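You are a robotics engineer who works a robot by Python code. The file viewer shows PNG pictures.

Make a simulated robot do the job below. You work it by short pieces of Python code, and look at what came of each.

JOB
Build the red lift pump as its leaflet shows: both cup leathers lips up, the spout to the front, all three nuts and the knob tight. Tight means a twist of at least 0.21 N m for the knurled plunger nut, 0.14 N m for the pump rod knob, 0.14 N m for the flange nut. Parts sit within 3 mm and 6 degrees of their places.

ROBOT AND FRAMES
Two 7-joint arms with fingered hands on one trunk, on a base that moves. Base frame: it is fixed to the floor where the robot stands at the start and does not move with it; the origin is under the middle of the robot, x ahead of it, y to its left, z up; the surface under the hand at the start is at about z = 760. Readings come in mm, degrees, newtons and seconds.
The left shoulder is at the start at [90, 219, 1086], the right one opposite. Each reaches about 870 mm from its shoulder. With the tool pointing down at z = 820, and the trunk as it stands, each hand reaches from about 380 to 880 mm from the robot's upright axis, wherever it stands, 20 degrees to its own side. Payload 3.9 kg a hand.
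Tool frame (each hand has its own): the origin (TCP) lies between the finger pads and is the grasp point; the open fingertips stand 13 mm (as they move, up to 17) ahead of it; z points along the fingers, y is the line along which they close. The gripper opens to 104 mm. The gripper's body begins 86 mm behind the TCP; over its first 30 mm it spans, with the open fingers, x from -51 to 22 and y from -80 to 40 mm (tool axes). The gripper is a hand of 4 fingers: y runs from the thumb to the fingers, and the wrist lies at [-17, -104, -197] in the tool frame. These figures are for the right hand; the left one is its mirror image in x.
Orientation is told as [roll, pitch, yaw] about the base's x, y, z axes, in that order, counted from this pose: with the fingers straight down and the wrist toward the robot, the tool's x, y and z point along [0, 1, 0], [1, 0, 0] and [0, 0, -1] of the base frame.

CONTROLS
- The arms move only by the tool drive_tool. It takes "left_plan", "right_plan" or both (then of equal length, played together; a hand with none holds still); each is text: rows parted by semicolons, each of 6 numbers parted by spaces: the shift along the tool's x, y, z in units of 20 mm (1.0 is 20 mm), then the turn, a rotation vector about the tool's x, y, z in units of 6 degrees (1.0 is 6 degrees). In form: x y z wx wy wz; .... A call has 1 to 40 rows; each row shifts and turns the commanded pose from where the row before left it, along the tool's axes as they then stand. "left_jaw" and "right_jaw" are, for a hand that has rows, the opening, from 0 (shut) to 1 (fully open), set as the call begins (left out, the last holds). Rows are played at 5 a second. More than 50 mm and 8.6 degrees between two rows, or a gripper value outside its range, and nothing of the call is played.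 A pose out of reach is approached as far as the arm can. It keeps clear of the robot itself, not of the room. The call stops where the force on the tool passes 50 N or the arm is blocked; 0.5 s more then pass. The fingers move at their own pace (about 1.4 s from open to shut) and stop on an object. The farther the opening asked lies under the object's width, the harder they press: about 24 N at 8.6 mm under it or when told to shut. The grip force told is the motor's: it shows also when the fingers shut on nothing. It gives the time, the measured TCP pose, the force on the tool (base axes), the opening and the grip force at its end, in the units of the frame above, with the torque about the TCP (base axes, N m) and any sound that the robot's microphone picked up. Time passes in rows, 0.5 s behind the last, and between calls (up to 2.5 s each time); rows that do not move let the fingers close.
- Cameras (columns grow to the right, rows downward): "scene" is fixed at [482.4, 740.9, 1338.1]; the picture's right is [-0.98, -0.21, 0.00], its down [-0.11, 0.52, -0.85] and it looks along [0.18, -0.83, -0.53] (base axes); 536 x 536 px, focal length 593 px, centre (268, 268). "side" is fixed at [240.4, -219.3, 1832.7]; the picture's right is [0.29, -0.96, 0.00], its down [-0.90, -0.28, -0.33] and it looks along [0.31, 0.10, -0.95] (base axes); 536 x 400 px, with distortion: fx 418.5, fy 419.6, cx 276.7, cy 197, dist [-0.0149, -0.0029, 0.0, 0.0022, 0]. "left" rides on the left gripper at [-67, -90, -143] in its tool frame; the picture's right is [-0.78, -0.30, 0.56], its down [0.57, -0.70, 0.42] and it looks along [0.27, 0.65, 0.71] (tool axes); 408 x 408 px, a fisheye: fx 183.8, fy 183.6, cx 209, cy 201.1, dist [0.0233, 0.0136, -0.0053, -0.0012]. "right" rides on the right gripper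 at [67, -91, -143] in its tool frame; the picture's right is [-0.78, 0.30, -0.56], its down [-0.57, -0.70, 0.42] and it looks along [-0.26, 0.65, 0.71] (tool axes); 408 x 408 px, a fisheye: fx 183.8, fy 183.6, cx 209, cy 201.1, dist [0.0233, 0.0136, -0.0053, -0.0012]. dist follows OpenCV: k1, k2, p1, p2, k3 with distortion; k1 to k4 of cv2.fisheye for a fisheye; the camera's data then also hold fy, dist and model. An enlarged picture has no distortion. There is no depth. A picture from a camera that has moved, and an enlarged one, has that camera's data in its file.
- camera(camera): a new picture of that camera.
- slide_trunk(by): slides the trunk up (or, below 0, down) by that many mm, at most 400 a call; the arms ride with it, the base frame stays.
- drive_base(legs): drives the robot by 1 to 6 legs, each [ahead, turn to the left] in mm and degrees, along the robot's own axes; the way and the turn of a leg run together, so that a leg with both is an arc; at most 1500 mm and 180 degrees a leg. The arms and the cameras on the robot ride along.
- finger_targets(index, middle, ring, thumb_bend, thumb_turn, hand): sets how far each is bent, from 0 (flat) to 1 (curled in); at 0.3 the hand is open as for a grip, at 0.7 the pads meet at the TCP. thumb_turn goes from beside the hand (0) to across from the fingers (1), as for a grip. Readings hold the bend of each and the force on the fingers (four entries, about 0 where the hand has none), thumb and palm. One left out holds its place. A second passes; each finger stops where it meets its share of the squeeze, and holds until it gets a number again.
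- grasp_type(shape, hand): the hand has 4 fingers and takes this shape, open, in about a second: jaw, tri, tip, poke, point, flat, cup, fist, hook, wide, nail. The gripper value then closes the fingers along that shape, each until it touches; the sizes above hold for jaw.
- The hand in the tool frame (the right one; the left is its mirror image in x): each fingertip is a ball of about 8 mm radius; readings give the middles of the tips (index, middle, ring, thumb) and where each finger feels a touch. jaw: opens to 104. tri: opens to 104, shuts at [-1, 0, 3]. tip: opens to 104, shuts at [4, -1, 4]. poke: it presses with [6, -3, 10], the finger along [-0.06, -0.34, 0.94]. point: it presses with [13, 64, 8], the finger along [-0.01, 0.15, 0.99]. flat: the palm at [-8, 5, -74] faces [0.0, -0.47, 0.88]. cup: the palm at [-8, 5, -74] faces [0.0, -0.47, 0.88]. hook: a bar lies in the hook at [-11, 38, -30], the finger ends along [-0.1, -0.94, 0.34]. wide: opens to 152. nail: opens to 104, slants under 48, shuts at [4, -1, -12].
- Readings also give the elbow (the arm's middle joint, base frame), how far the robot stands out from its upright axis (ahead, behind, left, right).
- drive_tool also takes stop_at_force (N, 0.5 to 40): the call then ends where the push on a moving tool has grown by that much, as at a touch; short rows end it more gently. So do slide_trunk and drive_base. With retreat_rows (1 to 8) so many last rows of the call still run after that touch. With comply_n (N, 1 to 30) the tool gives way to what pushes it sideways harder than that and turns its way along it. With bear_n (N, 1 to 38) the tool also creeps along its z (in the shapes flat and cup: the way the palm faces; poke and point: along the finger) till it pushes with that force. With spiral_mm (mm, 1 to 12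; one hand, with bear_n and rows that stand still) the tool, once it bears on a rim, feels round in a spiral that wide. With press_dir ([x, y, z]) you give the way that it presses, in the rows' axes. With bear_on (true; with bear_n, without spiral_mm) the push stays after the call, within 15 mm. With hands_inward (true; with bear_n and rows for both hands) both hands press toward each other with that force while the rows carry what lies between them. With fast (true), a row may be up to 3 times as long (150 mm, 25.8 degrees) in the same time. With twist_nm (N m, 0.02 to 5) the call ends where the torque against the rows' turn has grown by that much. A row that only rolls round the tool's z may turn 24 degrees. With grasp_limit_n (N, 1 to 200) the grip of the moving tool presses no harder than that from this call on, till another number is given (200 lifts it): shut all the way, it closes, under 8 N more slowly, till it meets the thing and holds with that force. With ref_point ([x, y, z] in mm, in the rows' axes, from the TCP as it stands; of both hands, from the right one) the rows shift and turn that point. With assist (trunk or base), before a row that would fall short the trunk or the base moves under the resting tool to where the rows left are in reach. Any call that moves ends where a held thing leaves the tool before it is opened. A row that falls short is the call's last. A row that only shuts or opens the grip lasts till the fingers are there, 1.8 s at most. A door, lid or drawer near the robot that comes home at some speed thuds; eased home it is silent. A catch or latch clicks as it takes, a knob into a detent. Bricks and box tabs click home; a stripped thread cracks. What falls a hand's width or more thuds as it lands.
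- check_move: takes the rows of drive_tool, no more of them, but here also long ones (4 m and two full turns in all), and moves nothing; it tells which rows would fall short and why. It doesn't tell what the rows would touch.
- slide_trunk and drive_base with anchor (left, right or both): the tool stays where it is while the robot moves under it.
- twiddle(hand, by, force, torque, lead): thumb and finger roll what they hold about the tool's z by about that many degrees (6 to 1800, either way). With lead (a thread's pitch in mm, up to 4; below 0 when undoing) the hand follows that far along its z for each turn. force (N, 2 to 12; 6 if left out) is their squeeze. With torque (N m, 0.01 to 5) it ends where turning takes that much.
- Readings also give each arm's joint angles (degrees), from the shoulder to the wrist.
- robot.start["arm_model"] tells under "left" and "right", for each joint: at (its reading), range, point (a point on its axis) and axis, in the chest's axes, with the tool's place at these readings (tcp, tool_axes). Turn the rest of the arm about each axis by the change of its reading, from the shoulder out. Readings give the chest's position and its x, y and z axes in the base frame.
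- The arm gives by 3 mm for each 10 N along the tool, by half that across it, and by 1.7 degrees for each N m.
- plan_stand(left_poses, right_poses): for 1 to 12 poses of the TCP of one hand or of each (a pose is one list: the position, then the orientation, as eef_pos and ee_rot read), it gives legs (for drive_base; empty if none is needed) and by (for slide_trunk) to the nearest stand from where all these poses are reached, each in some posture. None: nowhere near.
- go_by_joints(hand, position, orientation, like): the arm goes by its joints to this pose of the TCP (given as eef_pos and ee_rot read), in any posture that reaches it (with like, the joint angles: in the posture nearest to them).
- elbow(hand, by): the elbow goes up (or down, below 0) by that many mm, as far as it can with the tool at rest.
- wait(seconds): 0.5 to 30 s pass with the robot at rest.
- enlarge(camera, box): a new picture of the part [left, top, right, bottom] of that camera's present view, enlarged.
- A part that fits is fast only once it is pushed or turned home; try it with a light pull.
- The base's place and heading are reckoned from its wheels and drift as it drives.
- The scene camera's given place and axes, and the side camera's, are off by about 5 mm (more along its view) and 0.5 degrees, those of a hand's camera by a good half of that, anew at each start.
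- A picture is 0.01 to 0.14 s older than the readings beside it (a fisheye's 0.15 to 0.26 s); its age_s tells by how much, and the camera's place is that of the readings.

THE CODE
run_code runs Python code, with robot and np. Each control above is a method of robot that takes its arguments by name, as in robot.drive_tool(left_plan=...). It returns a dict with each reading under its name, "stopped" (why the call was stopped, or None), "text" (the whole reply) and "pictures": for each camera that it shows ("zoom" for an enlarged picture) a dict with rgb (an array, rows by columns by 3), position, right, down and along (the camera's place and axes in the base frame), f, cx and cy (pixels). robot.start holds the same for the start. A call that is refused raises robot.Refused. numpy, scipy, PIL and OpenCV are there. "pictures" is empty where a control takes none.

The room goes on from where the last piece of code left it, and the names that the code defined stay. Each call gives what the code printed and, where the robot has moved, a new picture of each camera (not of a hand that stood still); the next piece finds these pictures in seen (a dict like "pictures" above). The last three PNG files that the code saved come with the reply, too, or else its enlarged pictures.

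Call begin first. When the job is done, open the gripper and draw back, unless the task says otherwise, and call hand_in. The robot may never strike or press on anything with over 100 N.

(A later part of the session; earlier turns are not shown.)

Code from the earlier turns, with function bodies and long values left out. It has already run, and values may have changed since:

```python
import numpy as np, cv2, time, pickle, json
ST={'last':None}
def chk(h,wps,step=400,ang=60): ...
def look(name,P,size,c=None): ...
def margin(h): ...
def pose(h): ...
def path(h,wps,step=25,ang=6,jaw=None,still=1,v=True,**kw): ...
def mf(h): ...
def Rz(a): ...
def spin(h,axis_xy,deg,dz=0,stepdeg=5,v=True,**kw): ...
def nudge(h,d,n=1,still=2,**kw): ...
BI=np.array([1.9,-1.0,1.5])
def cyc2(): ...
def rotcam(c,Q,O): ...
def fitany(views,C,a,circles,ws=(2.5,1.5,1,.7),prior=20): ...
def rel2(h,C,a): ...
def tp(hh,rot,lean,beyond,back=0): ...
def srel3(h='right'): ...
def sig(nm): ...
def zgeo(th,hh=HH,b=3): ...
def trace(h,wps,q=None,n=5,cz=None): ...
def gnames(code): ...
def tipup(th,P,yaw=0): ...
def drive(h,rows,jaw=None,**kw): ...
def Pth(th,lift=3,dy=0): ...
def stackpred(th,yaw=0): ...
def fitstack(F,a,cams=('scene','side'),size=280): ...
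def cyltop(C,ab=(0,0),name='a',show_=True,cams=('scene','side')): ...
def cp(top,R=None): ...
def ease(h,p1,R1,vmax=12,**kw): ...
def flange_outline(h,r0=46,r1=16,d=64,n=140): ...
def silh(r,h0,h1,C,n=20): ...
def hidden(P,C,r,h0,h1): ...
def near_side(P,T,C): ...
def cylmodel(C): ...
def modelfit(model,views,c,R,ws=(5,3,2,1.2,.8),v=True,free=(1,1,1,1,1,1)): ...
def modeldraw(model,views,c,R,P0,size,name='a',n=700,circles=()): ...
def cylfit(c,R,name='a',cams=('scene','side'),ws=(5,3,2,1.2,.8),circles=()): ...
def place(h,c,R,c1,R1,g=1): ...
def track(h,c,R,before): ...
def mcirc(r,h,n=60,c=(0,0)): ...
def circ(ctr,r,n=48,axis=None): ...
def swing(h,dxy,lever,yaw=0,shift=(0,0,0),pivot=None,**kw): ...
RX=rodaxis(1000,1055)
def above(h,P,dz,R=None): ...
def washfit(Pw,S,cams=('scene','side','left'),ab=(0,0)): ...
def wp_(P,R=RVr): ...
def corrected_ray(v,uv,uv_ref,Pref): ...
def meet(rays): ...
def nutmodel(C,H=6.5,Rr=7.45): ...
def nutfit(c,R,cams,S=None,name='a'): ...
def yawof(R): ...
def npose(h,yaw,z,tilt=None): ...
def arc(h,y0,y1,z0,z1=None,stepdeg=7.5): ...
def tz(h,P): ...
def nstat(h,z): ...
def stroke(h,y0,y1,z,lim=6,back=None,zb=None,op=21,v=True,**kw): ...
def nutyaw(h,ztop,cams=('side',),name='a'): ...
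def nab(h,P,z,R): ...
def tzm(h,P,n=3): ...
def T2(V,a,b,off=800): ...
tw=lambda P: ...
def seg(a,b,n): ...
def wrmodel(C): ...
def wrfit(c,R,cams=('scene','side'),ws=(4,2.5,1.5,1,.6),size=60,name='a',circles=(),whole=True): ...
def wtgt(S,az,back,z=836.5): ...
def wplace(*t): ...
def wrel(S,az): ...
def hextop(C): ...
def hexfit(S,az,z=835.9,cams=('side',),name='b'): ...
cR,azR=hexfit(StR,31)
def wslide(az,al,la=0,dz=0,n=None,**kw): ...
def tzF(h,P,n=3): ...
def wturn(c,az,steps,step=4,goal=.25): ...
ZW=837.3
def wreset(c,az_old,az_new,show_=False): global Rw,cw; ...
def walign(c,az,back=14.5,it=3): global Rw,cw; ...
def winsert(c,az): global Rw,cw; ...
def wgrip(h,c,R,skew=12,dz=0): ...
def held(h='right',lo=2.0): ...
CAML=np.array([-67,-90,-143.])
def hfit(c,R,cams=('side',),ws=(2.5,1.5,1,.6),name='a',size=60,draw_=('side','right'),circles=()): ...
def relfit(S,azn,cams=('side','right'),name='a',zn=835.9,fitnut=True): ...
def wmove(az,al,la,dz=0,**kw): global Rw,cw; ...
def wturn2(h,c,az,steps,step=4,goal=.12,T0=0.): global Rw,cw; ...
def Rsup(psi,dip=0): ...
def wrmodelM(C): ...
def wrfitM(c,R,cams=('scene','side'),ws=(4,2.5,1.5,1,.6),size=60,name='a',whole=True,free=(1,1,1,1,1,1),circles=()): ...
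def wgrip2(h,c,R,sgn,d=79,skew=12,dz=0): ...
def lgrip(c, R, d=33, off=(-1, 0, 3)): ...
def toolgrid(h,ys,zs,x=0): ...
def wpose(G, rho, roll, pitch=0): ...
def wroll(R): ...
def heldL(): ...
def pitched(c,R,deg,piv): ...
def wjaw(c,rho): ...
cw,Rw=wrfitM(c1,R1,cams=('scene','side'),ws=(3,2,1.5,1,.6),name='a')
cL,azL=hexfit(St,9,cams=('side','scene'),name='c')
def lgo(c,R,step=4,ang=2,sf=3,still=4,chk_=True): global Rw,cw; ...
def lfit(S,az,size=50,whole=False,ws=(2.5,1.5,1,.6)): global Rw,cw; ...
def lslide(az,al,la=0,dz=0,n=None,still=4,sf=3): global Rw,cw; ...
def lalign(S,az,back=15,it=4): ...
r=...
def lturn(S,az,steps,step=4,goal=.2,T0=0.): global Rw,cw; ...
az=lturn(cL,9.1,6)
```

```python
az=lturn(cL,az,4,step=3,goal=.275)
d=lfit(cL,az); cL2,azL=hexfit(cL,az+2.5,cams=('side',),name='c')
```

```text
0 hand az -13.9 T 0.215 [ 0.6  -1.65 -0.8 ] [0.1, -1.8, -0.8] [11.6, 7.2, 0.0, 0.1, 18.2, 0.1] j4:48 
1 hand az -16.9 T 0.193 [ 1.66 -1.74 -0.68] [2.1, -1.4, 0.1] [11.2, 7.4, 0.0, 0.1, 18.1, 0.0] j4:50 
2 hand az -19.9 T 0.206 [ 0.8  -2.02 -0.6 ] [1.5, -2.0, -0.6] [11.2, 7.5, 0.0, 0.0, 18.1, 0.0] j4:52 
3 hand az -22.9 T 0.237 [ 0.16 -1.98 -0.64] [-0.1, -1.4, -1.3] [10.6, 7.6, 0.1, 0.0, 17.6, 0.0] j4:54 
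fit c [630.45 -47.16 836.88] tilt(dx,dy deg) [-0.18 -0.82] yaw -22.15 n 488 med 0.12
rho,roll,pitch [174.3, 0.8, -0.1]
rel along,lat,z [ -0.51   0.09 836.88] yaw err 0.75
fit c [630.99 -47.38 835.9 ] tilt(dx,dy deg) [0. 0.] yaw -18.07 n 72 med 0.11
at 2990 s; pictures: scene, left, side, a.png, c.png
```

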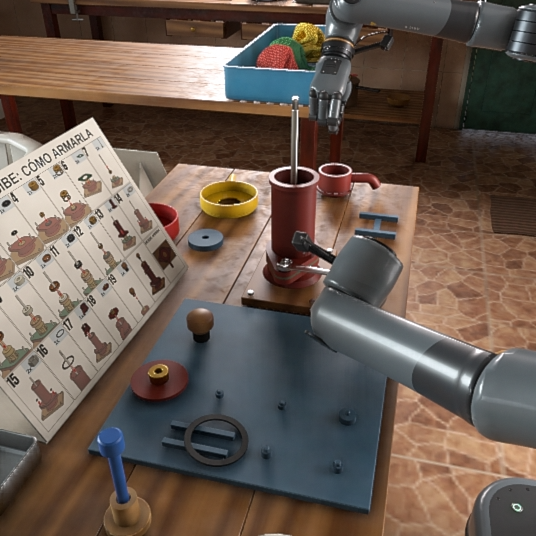

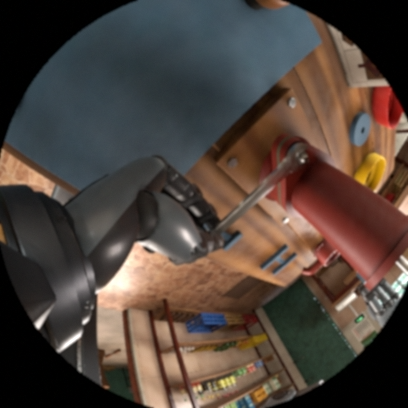

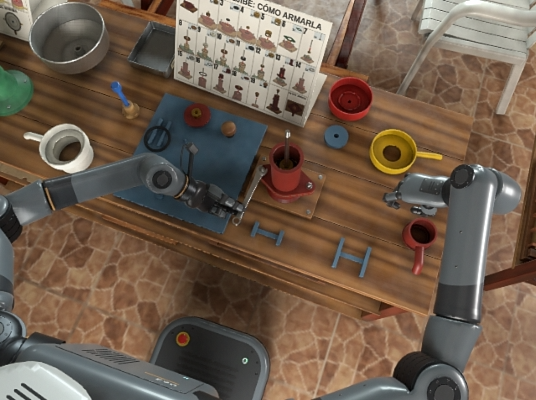

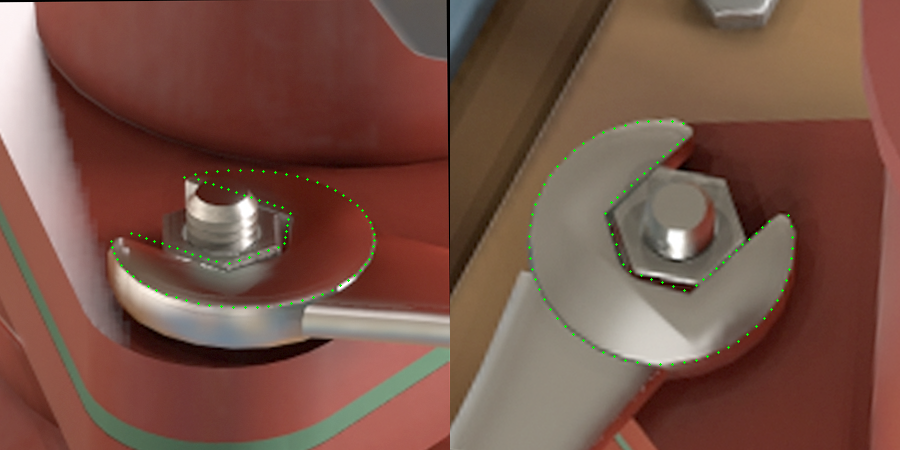

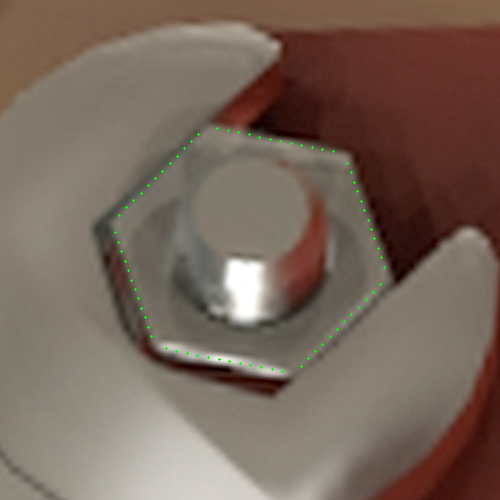

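```python
az=lturn(cL,az,4,step=3,goal=.285)
d=lfit(cL,az); cL2,azL=hexfit(cL,az+4.5,cams=('side',),name='c'); print([l for l in ST['last']['text'].split('\n') if 'sound' in l.lower()])
```

```text
0 hand az -25.9 T 0.247 [ 1.38 -1.95 -0.73] [0.7, -1.7, -0.6] [10.3, 7.6, 0.1, 0.0, 17.4, 0.1] j4:56 
1 hand az -28.9 T 0.261 [ 1.81 -2.56 -0.38] [1.7, -2.2, -0.1] [10.6, 7.9, 0.0, 0.0, 17.9, 0.1] j4:58 
2 hand az -31.9 T 0.27 [ 1.71 -2.68 -0.65] [0.6, -3.0, 0.1] [10.6, 7.9, 0.0, 0.0, 18.0, 0.0] j6:60 
3 hand az -34.9 T 0.293 [ 1.78 -3.15 -0.76] [1.6, -3.0, -1.3] [11.1, 7.5, 0.0, 0.1, 17.8, 0.0] j6:57 
fit c [630.33 -47.01 836.88] tilt(dx,dy deg) [-0.51 -0.49] yaw -33.67 n 547 med 0.1
rho,roll,pitch [162.8, 0.6, -0.3]
rel along,lat,z [ -0.71   0.04 836.88] yaw err 1.23
fit c [630.91 -47.43 835.9 ] tilt(dx,dy deg) [0. 0.] yaw -30.44 n 70 med 0.13
[]
at 2998 s; pictures: scene, left, side, a.png, c.png
```

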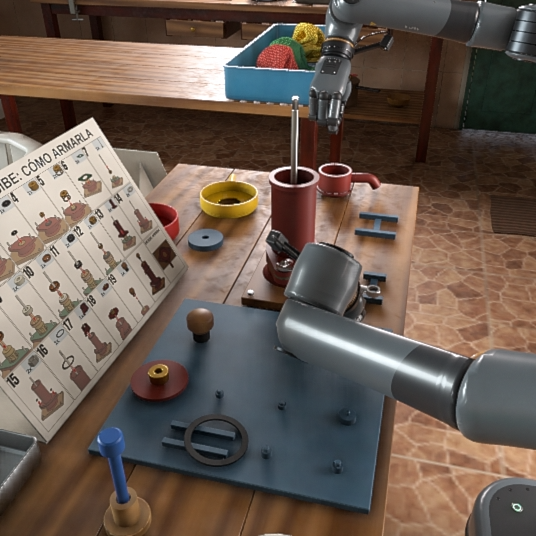

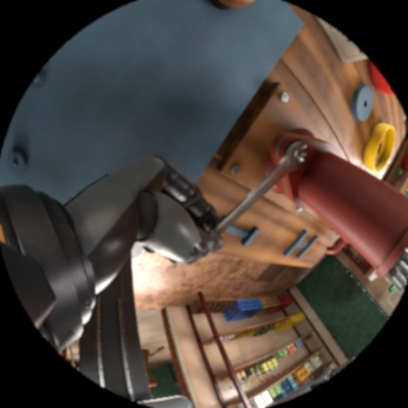

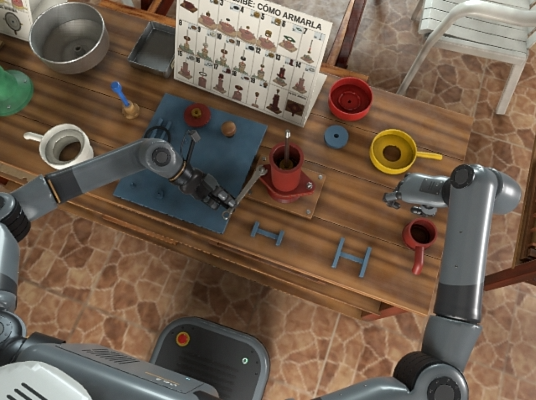

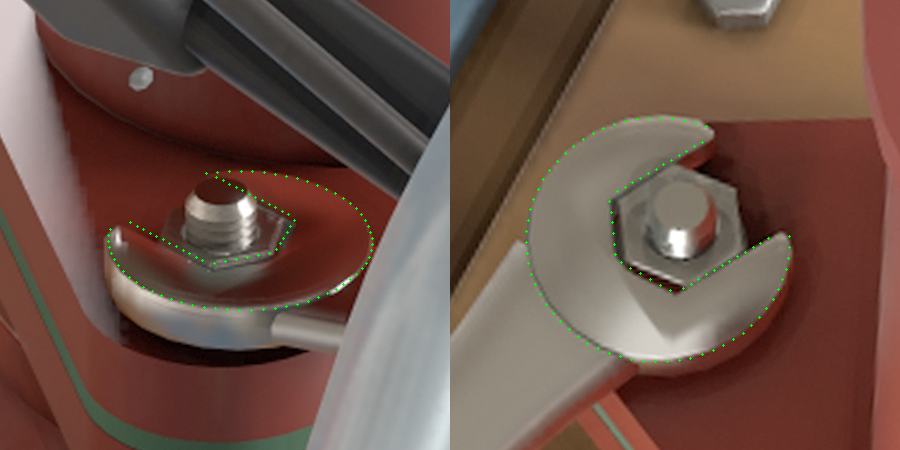

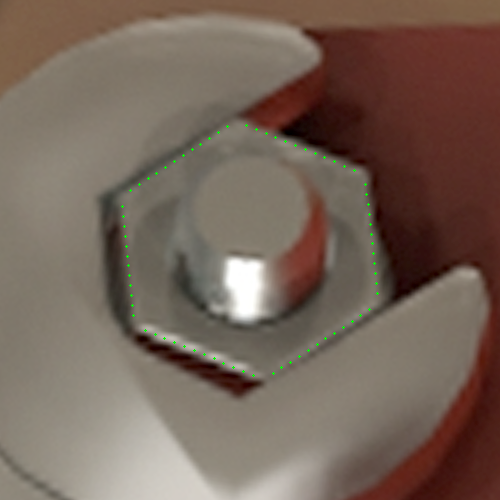

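```python
bf=pose('left'); r=spin('left',cL[:2]-BI[:2],3.5,stepdeg=.7,v=False,still=3,stop_at_force=4); cw,Rw=track('left',cw,Rw,bf); print(tzF('left',np.r_[cL[:2],833],n=2))
r=lslide(-30.5,-10,0,.2,still=1); assert not r['stopped']
r=lslide(-30.5,-16,0,1,n=6,still=2); assert not r['stopped']
cL2,azL=hexfit(cL,-30.4,cams=('side',),name='c')
bf=pose('left')
w_=[place('left',cw,Rw,*wjaw(c,rho)) for c,rho in (((595,-28,860),168),((565,-45,868),190),((552,-90,868),210),((556,-170,866),220),((585,-200,858),223.6))]
for p_,R_ in w_: print(p_.round(0),'cam',(p_+R_@CAML).round(0),np.linalg.norm((p_+R_@CAML)[:2]-RX).round(0))
w2=[place('left',cw,Rw,*wtgt(cR,a,b,ZW)) for a,b in ((28.1,25),(28.1,0),(15,0))]
for p_,R_ in w2: print(p_.round(0),'cam',(p_+R_@CAML).round(0),np.linalg.norm((p_+R_@CAML)[:2]-RX).round(0))
print(chk('left',w_+w2)); trace('left',w_+w2)
```

```text
(0.005, array([-0.01,  0.14, -0.58]))
fit c [630.79 -47.49 835.9 ] tilt(dx,dy deg) [0. 0.] yaw -28.78 n 72 med 0.16
[480.  -0. 854.] cam [557. 114. 973.] 237.0
[448. -62. 862.] cam [477.  72. 981.] 238.0
[ 448. -147.  862.] cam [429. -10. 981.] 224.0
[ 463. -244.  860.] cam [ 421. -112.  979.] 207.0
[ 497. -279.  852.] cam [ 447. -151.  971.] 186.0
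[ 516. -266.  832.] cam [ 465. -138.  950.] 165.0
[ 538. -254.  832.] cam [ 487. -126.  950.] 142.0
[ 522. -232.  832.] cam [502. -96. 950.] 127.0
every row is in reach
left fingertips at the last pose, as now bent (base frame): [[531.0, -231.0, 825.0], [515.0, -240.0, 825.0], [463.0, -193.0, 841.0], [523.0, -236.0, 840.0]]
[480.  -0. 854.] [array([ 44.,  59., -61.,  96., -67.,  52., -82.]), np.float64(0.0), np.float64(48.0), array([ 256.,  433., 1033.])]
[448. -62. 862.] [array([  53.,   60.,  -71.,  114., -102.,   33.,  -24.]), np.float64(0.0), np.float64(30.0), array([ 276.,  426., 1061.])]
[ 448. -147.  862.] [array([  63.,   39.,  -74.,  116., -142.,   52.,   35.]), np.float64(0.0), np.float64(22.0), array([ 340.,  332., 1048.])]
[ 463. -244.  860.] [array([  99.,   13.,  -97.,   95., -136.,   49.,   75.]), np.float64(0.0), np.float64(28.0), array([ 373.,  155., 1177.])]
[ 497. -279.  852.] [array([ 102.,    4., -100.,   80., -129.,   45.,   73.]), np.float64(0.0), np.float64(27.0), array([ 360.,  111., 1174.])]
[ 516. -266.  832.] [array([  98.,    6., -101.,   78., -132.,   43.,   72.]), np.float64(0.0), np.float64(29.0), array([ 366.,  123., 1156.])]
[ 538. -254.  832.] [array([  96.,    8., -100.,   77., -132.,   41.,   67.]), np.float64(0.0), np.float64(31.0), array([ 370.,  138., 1150.])]
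[ 522. -232.  832.] [array([  83.,   21.,  -91.,   86., -132.,   36.,   42.]), np.float64(0.0), np.float64(32.0), array([ 378.,  215., 1107.])]
at 3005 s; pictures: scene, left, side, c.png
```

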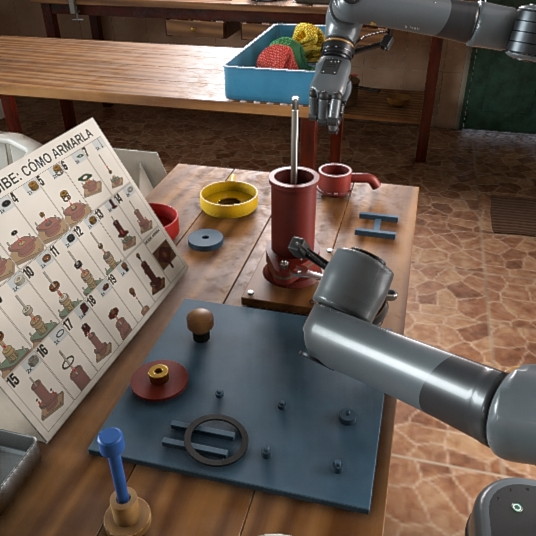

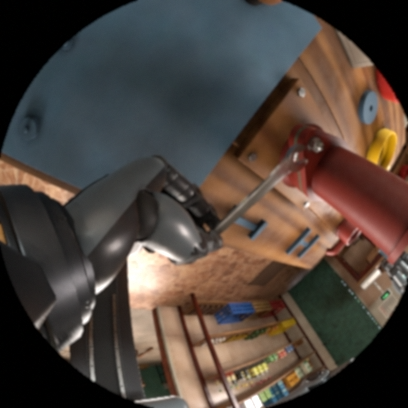

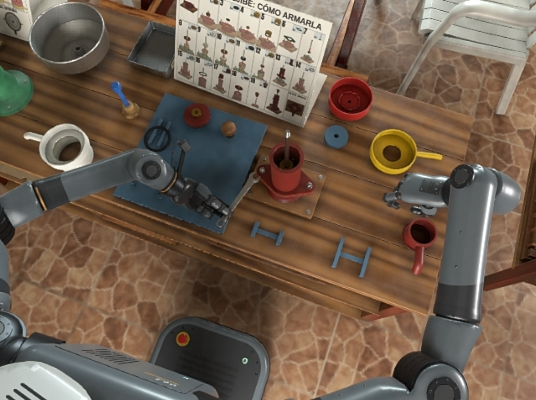

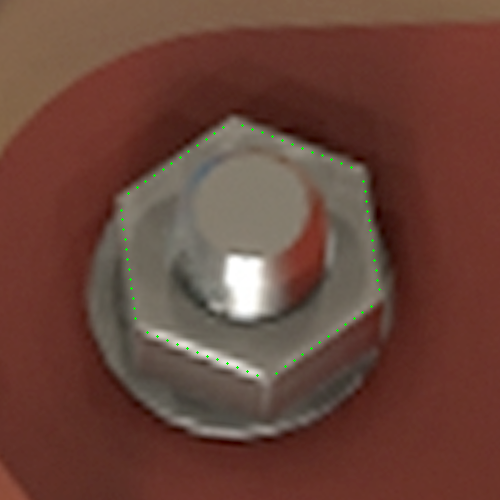

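```python
r=path('left',w_,step=10,ang=3,still=3); cw,Rw=track('left',cw,Rw,bf); assert heldL()
lfit(cR,28.1,whole=True,ws=(4,2.5,1.5,1,.6))
cR2,azR=hexfit(cR,28.1,cams=('side',),name='c')
```

```text
l t=3012.6 p=[496.1, -278.9, 852.2] rpy=[-45.3, 78.3, 87.7] F=[0.3, -0.2, -1.2] T=[-0.01, 0.02, -0.01] w=0.0 g=19.1 ff=[10.7, 8.3, 0.1, 0.0, 18.2, 0.0] j5:13
fit c [ 587.2  -202.05  855.48] tilt(dx,dy deg) [0.9  1.03] yaw 26.23 n 529 med 0.12
rho,roll,pitch [222.7, -0.1, 1.4]
rel along,lat,z [-46.61  -5.83 855.48] yaw err -1.87
fit c [ 625.18 -174.76  835.9 ] tilt(dx,dy deg) [0. 0.] yaw 22.84 n 72 med 0.11
at 3013 s; pictures: scene, left, side, b.png, a.png, c.png
```

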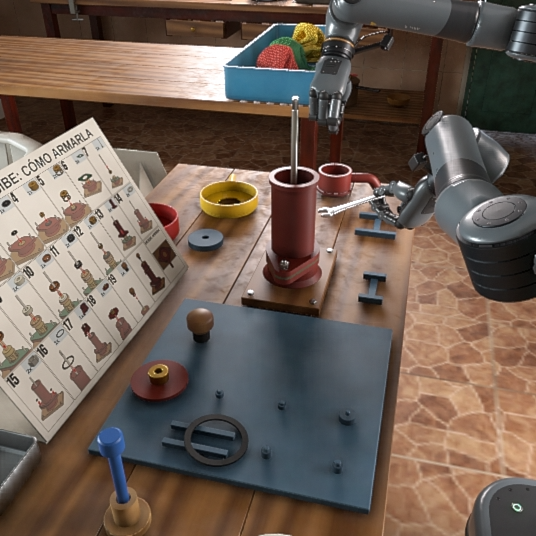

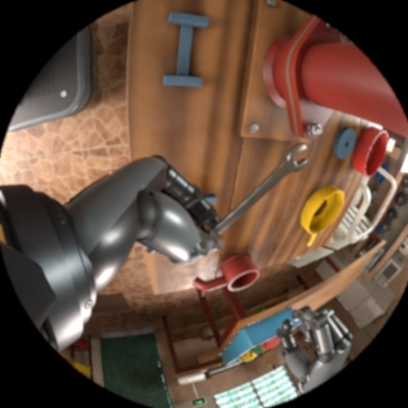

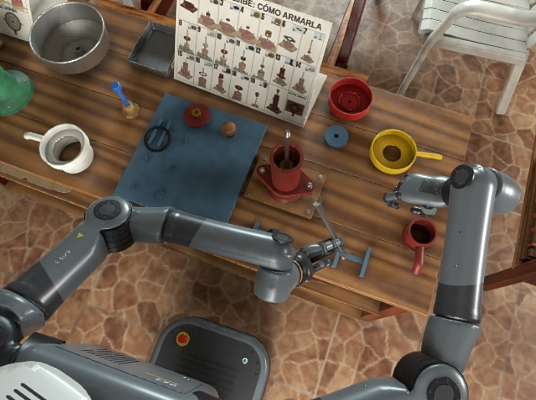

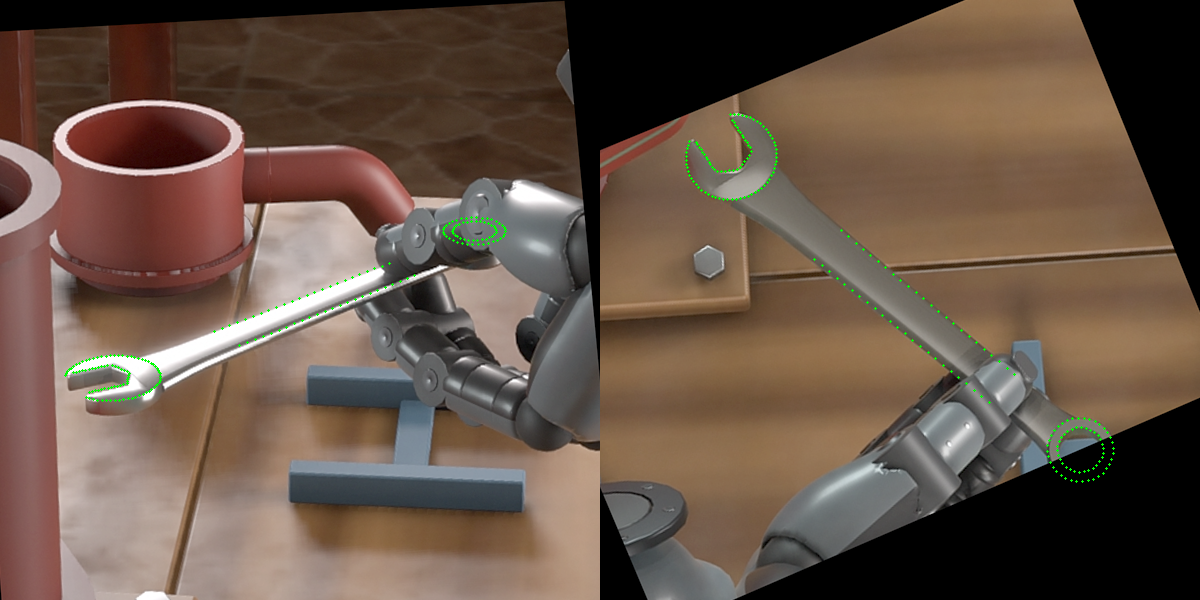

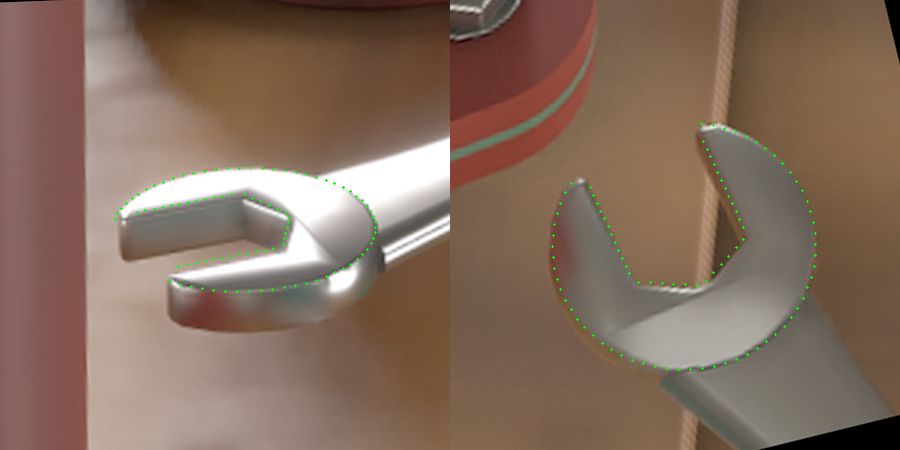

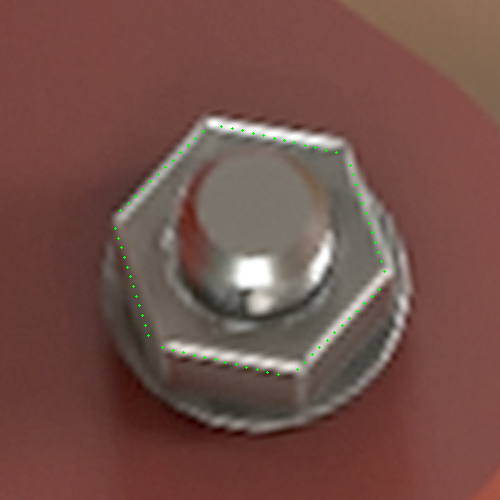

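```python
cR2,azR=hexfit(cR2,azR,cams=('side',),name='c'); cR2,azR=hexfit(cR2,azR,cams=('side',),name='c')
lgo(*wtgt(cR2,azR,38,ZW+4)); lfit(cR2,azR)
lgo(*wtgt(cR2,azR,36,ZW)); d=lfit(cR2,azR)
```

```text
fit c [ 625.1  -174.74  835.9 ] tilt(dx,dy deg) [0. 0.] yaw 23.33 n 72 med 0.09
fit c [ 625.1  -174.74  835.9 ] tilt(dx,dy deg) [0. 0.] yaw 23.38 n 72 med 0.09
fit c [ 591.54 -189.7   841.26] tilt(dx,dy deg) [-0.52  0.47] yaw 23.12 n 524 med 0.12
rho,roll,pitch [219.6, -0.7, -0.1]
rel along,lat,z [-36.74  -0.42 841.26] yaw err -0.26
fit c [ 591.88 -190.08  837.95] tilt(dx,dy deg) [-0.36  0.01] yaw 23.0 n 515 med 0.12
rho,roll,pitch [219.5, -0.2, -0.3]
rel along,lat,z [-36.59  -0.9  837.95] yaw err -0.38
at 3016 s; pictures: scene, left, side, c.png, a.png
```

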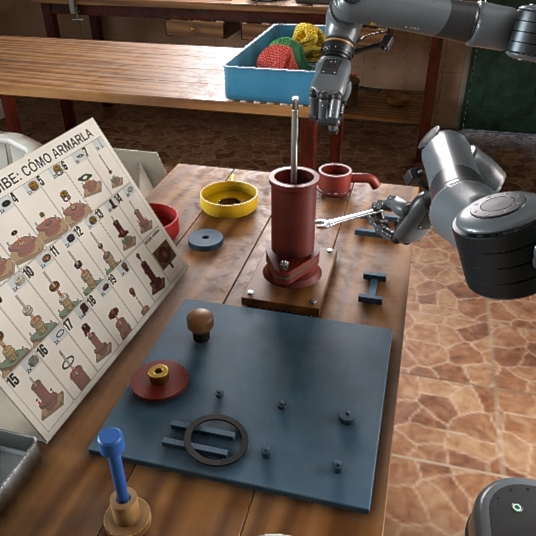

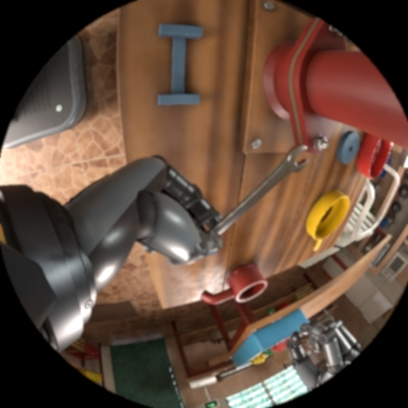

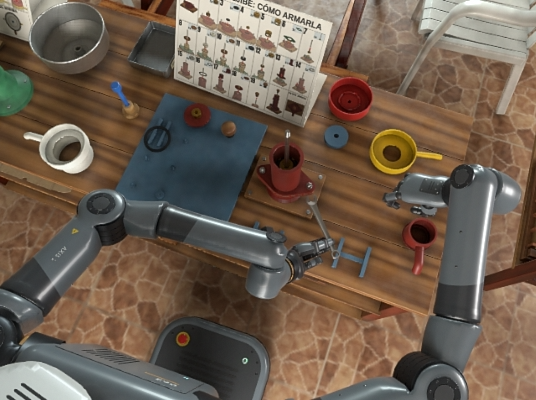

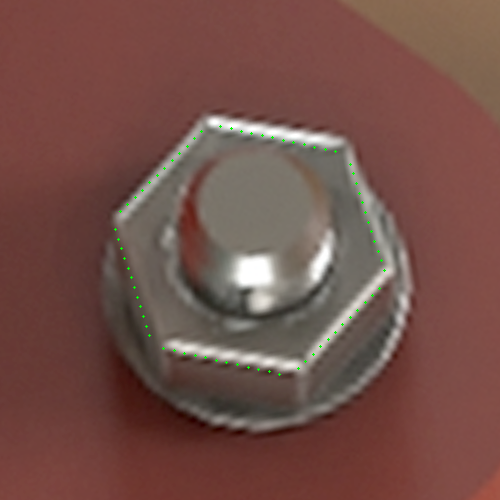

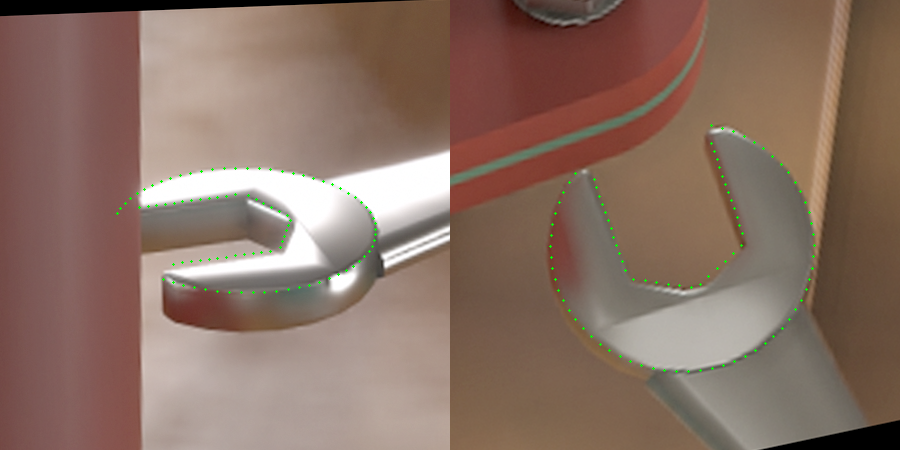

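```python
cR2=np.array([625.45,-174.97,835.9]); azR=23.0
def lfit2(S,az,size=50):
    global cw,Rw
    cw,Rw=wrfitM(cw,Rw,cams=('side',),ws=(2,1.5,1,.6),whole=False,size=size,free=(1,1,0,0,0,1)); return wrel(S,az)
d=wrel(cR2,azR); lslide(azR,-16-d[0],-d[1],ZW-d[2],n=8); d=lfit2(cR2,azR)
for i in range(3):
    if abs(d[1])<.3: break
    lslide(azR,.5,-d[1],0); d=lfit2(cR2,azR)
Vs=[look(k,cw,70) for k in ('scene','side','left')]; modeldraw(wrmodelM,Vs,cw,Rw,cw,70,name='b',n=520)
```

```text
rel along,lat,z [-36.81  -0.79 837.95] yaw err -0.0
fit c [ 610.81 -179.76  837.52] tilt(dx,dy deg) [-0.45  0.03] yaw 23.01 n 261 med 0.11
rel along,lat,z [-15.35   1.32 837.52] yaw err 0.01
fit c [ 612.2  -180.85  837.75] tilt(dx,dy deg) [-0.49  0.03] yaw 23.06 n 264 med 0.12
rel along,lat,z [-14.5   -0.24 837.75] yaw err 0.06
at 3020 s; pictures: scene, left, side, a.png, b.png
```

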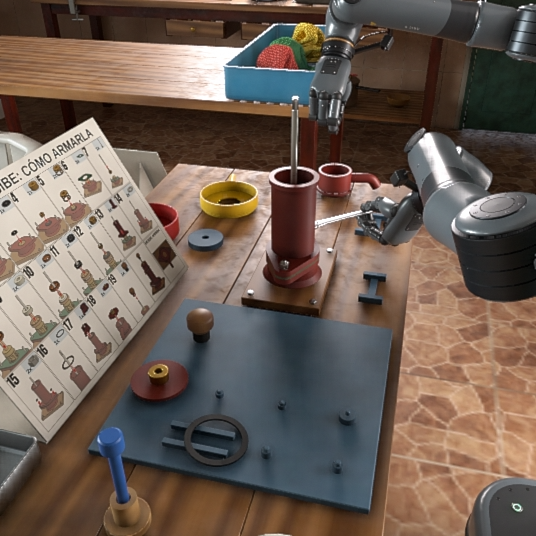

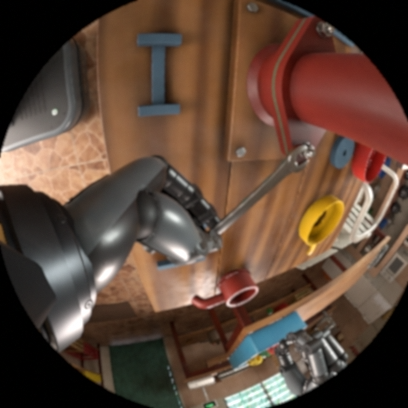

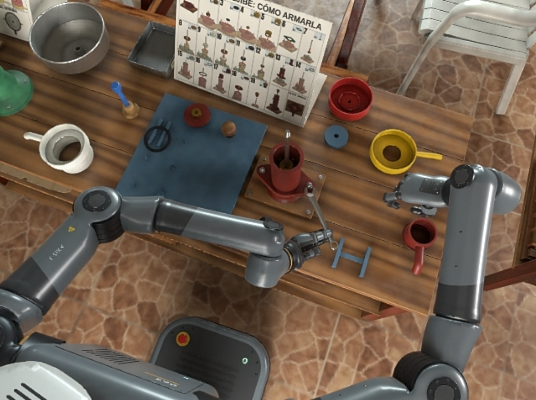

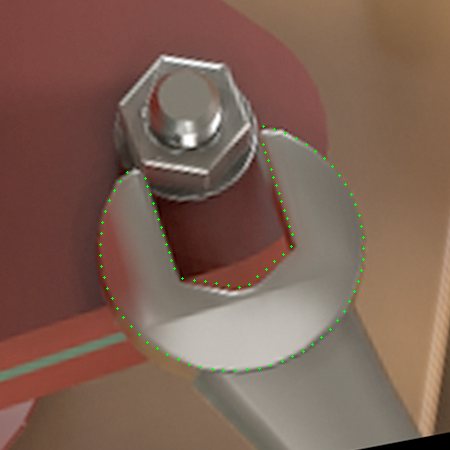

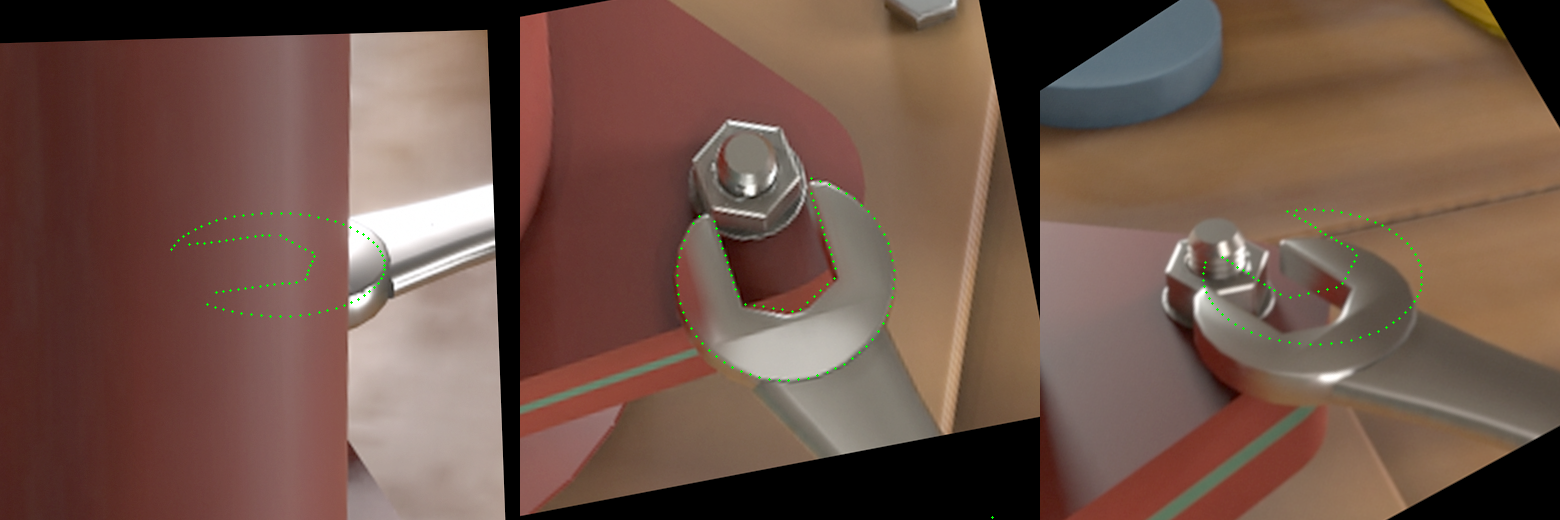

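```python
r=lslide(azR,6,.1,-.2); print(mf('left'))
assert not r['stopped']
d=lfit2(cR2,azR); r=lslide(azR,-d[0]-.3,0,0); print(mf('left'))
d=lfit2(cR2,azR); print(tzF('left',np.r_[cR2[:2],833]))
assert abs(d[0])<1.2
az=lturn(cR2,azR,4,step=2,goal=.27)
d=lfit2(cR2,az); _,a_=hexfit(cR2,az+3.5,cams=('side',),name='c')
```

```text
[-0.07, 0.64, -0.67]
fit c [ 617.31 -178.84  837.82] tilt(dx,dy deg) [-0.52  0.04] yaw 23.22 n 261 med 0.12
rel along,lat,z [ -9.    -0.38 837.82] yaw err 0.22
[-0.42, -0.25, -0.73]
fit c [ 624.74 -175.38  838.05] tilt(dx,dy deg) [-0.53  0.04] yaw 23.39 n 262 med 0.1
rel along,lat,z [ -0.81  -0.1  838.05] yaw err 0.39
(0.043, array([-0.04, -0.39, -0.83]))
0 hand az 21.0 T 0.14 [-0.36 -1.78 -0.78] [0.3, -1.7, -0.1] [11.3, 6.8, 0.0, 0.1, 17.5, 0.0] j5:20 
1 hand az 19.0 T 0.181 [ 0.15 -1.6  -0.87] [0.6, -1.8, -0.6] [11.4, 6.8, 0.0, 0.0, 17.4, 0.0] j5:21 
2 hand az 17.0 T 0.097 [-0.18 -1.52 -0.75] [0.4, -2.2, -0.9] [11.3, 6.8, 0.1, 0.0, 17.5, 0.0] j5:23 
3 hand az 15.0 T 0.147 [ 0.82 -1.33 -0.92] [0.9, -2.2, -0.9] [11.5, 7.7, 0.0, 0.1, 18.3, 0.0] j5:24 
fit c [ 625.13 -175.09  837.63] tilt(dx,dy deg) [-0.38  0.14] yaw 15.48 n 262 med 0.08
rel along,lat,z [ -0.34  -0.03 837.63] yaw err 0.48
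fit c [ 625.43 -174.59  835.9 ] tilt(dx,dy deg) [0. 0.] yaw 19.84 n 72 med 0.08
at 3034 s; pictures: scene, left, side, a.png, c.png
```

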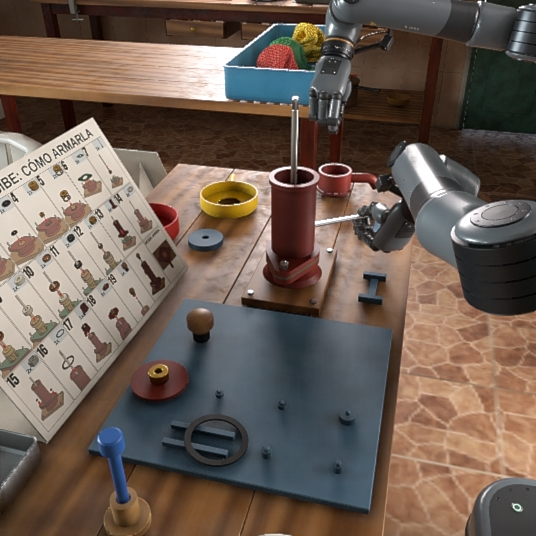

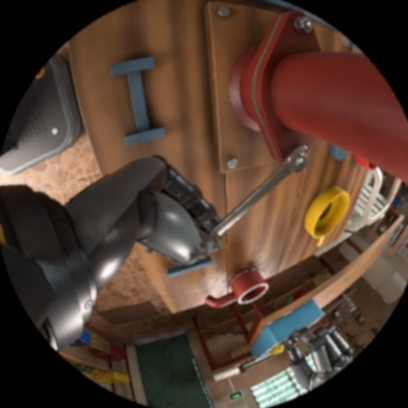

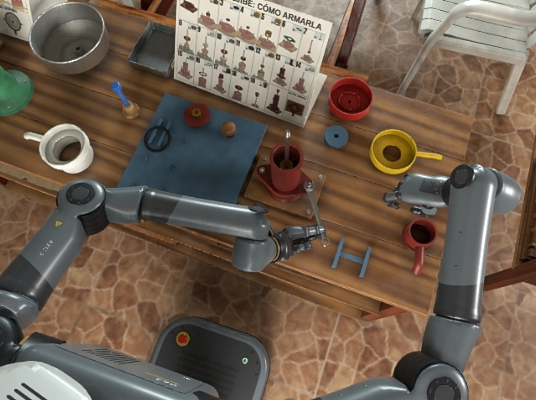

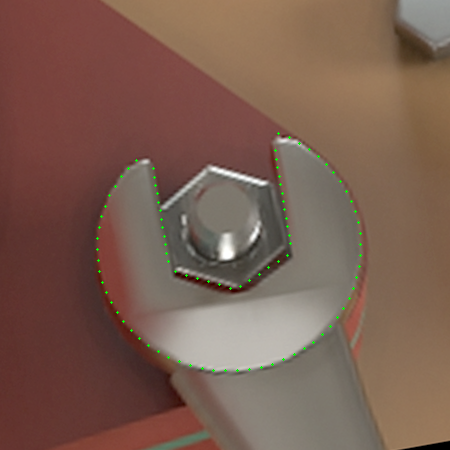

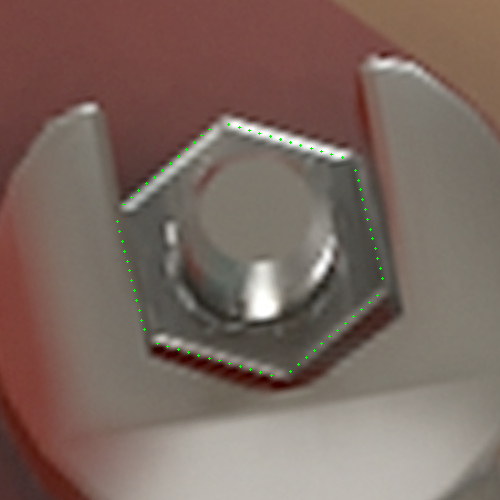

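```python
az=lturn(cR2,az,6,step=3,goal=.26)
d=lfit2(cR2,az); _,a_=hexfit(cR2,az+4,cams=('side',),name='c'); print([l for l in ST['last']['text'].split('\n') if 'sound' in l.lower()])
```

```text
0 hand az 12.0 T 0.161 [ 1.69 -1.07 -0.8 ] [2.0, -1.6, -0.2] [11.4, 7.6, 0.0, 0.1, 18.2, 0.1] j5:27 
1 hand az 9.0 T 0.218 [-0.14 -2.12 -0.64] [0.4, -1.9, -0.9] [10.8, 7.5, 0.0, 0.0, 17.7, 0.0] j5:30 
2 hand az 6.0 T 0.25 [ 0.04 -2.42 -0.55] [0.2, -3.0, 0.1] [10.7, 7.4, 0.0, 0.0, 17.7, 0.1] j5:35 
3 hand az 3.0 T 0.344 [ 1.92 -2.24 -0.84] [2.4, -3.1, -1.0] [11.1, 8.1, 0.0, 0.0, 18.6, 0.0] j5:39 
fit c [ 624.87 -174.9   837.98] tilt(dx,dy deg) [-0.2   0.14] yaw 3.57 n 246 med 0.09
rel along,lat,z [ -0.58   0.1  837.98] yaw err 0.57
fit c [ 625.52 -174.51  835.9 ] tilt(dx,dy deg) [0. 0.] yaw 8.07 n 72 med 0.07
[]
at 3042 s; pictures: scene, left, side, a.png, c.png
```

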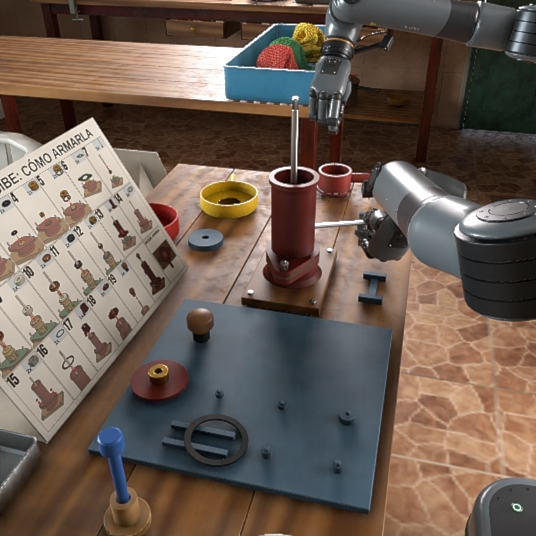

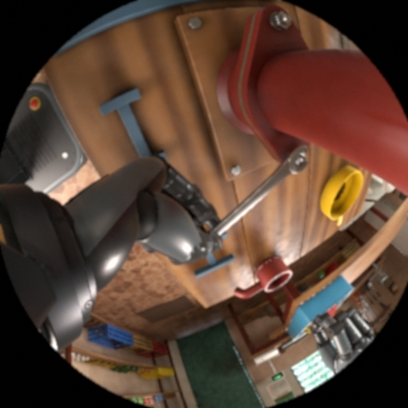

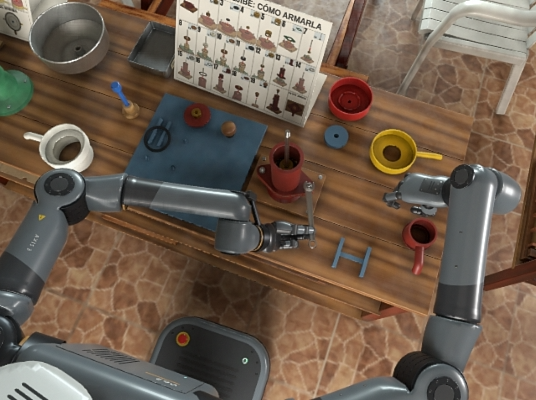

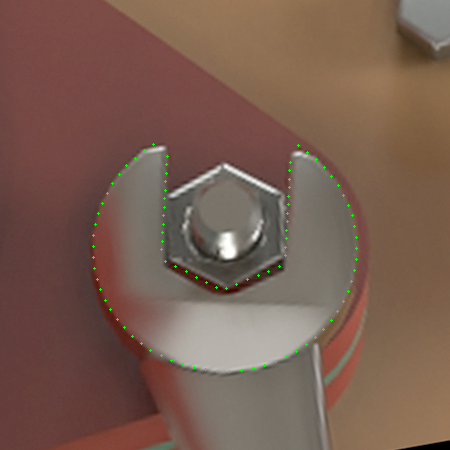

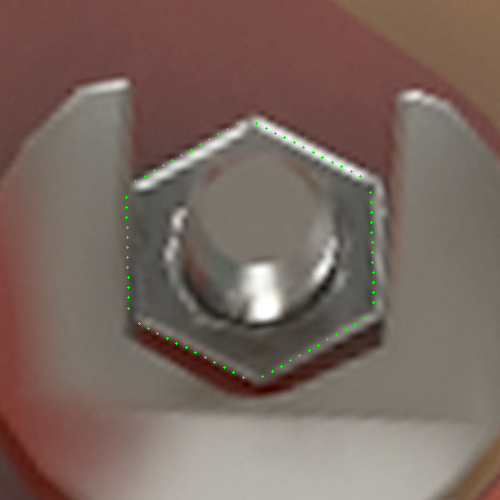

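```python
bf=pose('left'); r=spin('left',cR2[:2]-BI[:2],4,stepdeg=.8,v=False,still=3,stop_at_force=4); cw,Rw=track('left',cw,Rw,bf); print(tzF('left',np.r_[cR2[:2],833],n=2))
r=lslide(7.8,-10,0,.2,still=1); assert not r['stopped']
r=lslide(7.8,-18,0,1,n=6,still=2); assert not r['stopped']
_,azRend=hexfit(cR2,8,cams=('side',),name='c')
keys=[((500,-205,862),206,0),((478,-150,868),212,10),((480,-20,870),205,20),((505,55,870),185,45),((510,50,865),150,75),((500,20,860),115,95),((490,-30,850),92,110),((488,-101.4,815),88.3,125),((488,-101.4,783),88.3,125)]
w_=[place('left',cw,Rw,*wpose(*k)) for k in keys]
for k,(p_,R_) in zip(keys,w_): print(p_.round(0),'jaw',wpose(*k)[0].round(0),np.linalg.norm(wpose(*k)[0][:2]-RX).round(0),'cam',(p_+R_@CAML).round(0),np.linalg.norm((p_+R_@CAML)[:2]-RX).round(0),'wrist',(p_+R_@[17,-104,-197]).round(0))
print(chk('left',w_)); trace('left',w_)
```

```text
(-0.012, array([ 0.34,  0.06, -0.74]))
fit c [ 625.51 -175.03  835.9 ] tilt(dx,dy deg) [0. 0.] yaw 7.89 n 72 med 0.19
[ 457. -225.  859.] jaw [ 566. -176.  865.] 89.0 cam [444. -90. 980.] 186.0 wrist [344. -82. 988.]
[ 437. -174.  865.] jaw [ 541. -114.  870.] 87.0 cam [ 422.  -60. 1006.] 213.0 wrist [ 323.  -65. 1023.]
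[436. -38. 867.] jaw [547.   8. 872.] 144.0 cam [ 446.   53. 1025.] 245.0 wrist [ 349.   57. 1050.]
[457.  54. 869.] jaw [578.  58. 870.] 177.0 cam [ 504.   62. 1044.] 214.0 wrist [ 416.   85. 1086.]
[471.  77. 865.] jaw [571.  11. 863.] 135.0 cam [ 470.  -20. 1019.] 183.0 wrist [ 397.   28. 1071.]
[483.  64. 862.] jaw [529. -47. 857.] 119.0 cam [384. -34. 977.] 257.0 wrist [ 335.   39. 1028.]
[491.  18. 852.] jaw [ 491. -103.  847.] 138.0 cam [335. -36. 930.] 303.0 wrist [307.  50. 975.]
[491. -54. 818.] jaw [ 485. -174.  811.] 156.0 cam [318. -96. 852.] 311.0 wrist [285.  -9. 890.]
[491. -54. 786.] jaw [ 485. -174.  779.] 156.0 cam [318. -96. 820.] 311.0 wrist [285.  -9. 858.]
every row is in reach
left fingertips at the last pose, as now bent (base frame): [[499.0, -62.0, 789.0], [499.0, -44.0, 789.0], [449.0, -20.0, 833.0], [487.0, -52.0, 780.0]]
[ 457. -225.  859.] [array([  84.,   25.,  -88.,  101., -136.,   45.,   47.]), np.float64(0.0), np.float64(28.0), array([ 380.,  234., 1119.])]
[ 437. -174.  865.] [array([  95.,   29.,  -94.,  108., -123.,   51.,   52.]), np.float64(0.0), np.float64(36.0), array([ 380.,  236., 1179.])]
[436. -38. 867.] [array([  81.,   57.,  -86.,  122., -111.,   55.,   19.]), np.float64(0.0), np.float64(22.0), array([ 331.,  381., 1158.])]
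[457.  54. 869.] [array([ 86.,  62., -89., 113., -93.,  73., -23.]), np.float64(0.0), np.float64(31.0), array([ 316.,  396., 1186.])]
[471.  77. 865.] [array([ 104.,   49., -104.,  110., -103.,   82.,  -45.]), np.float64(0.0), np.float64(33.0), array([ 346.,  319., 1243.])]
[483.  64. 862.] [array([ 112.,   43., -113.,  122., -129.,   78.,  -52.]), np.float64(0.0), np.float64(22.0), array([ 348.,  282., 1269.])]
[491.  18. 852.] [array([ 125.,   21., -127.,  124., -148.,   74.,  -33.]), np.float64(0.0), np.float64(16.0), array([ 336.,  163., 1299.])]
[491. -54. 818.] [array([ 123.,   -8., -130.,  108., -145.,   88.,  -22.]), np.float64(0.0), np.float64(15.0), array([ 309.,   39., 1229.])]
[491. -54. 786.] [array([ 116.,  -10., -133.,  103., -148.,   90.,  -22.]), np.float64(0.0), np.float64(13.0), array([ 319.,   40., 1196.])]
at 3048 s; pictures: scene, left, side, c.png
```

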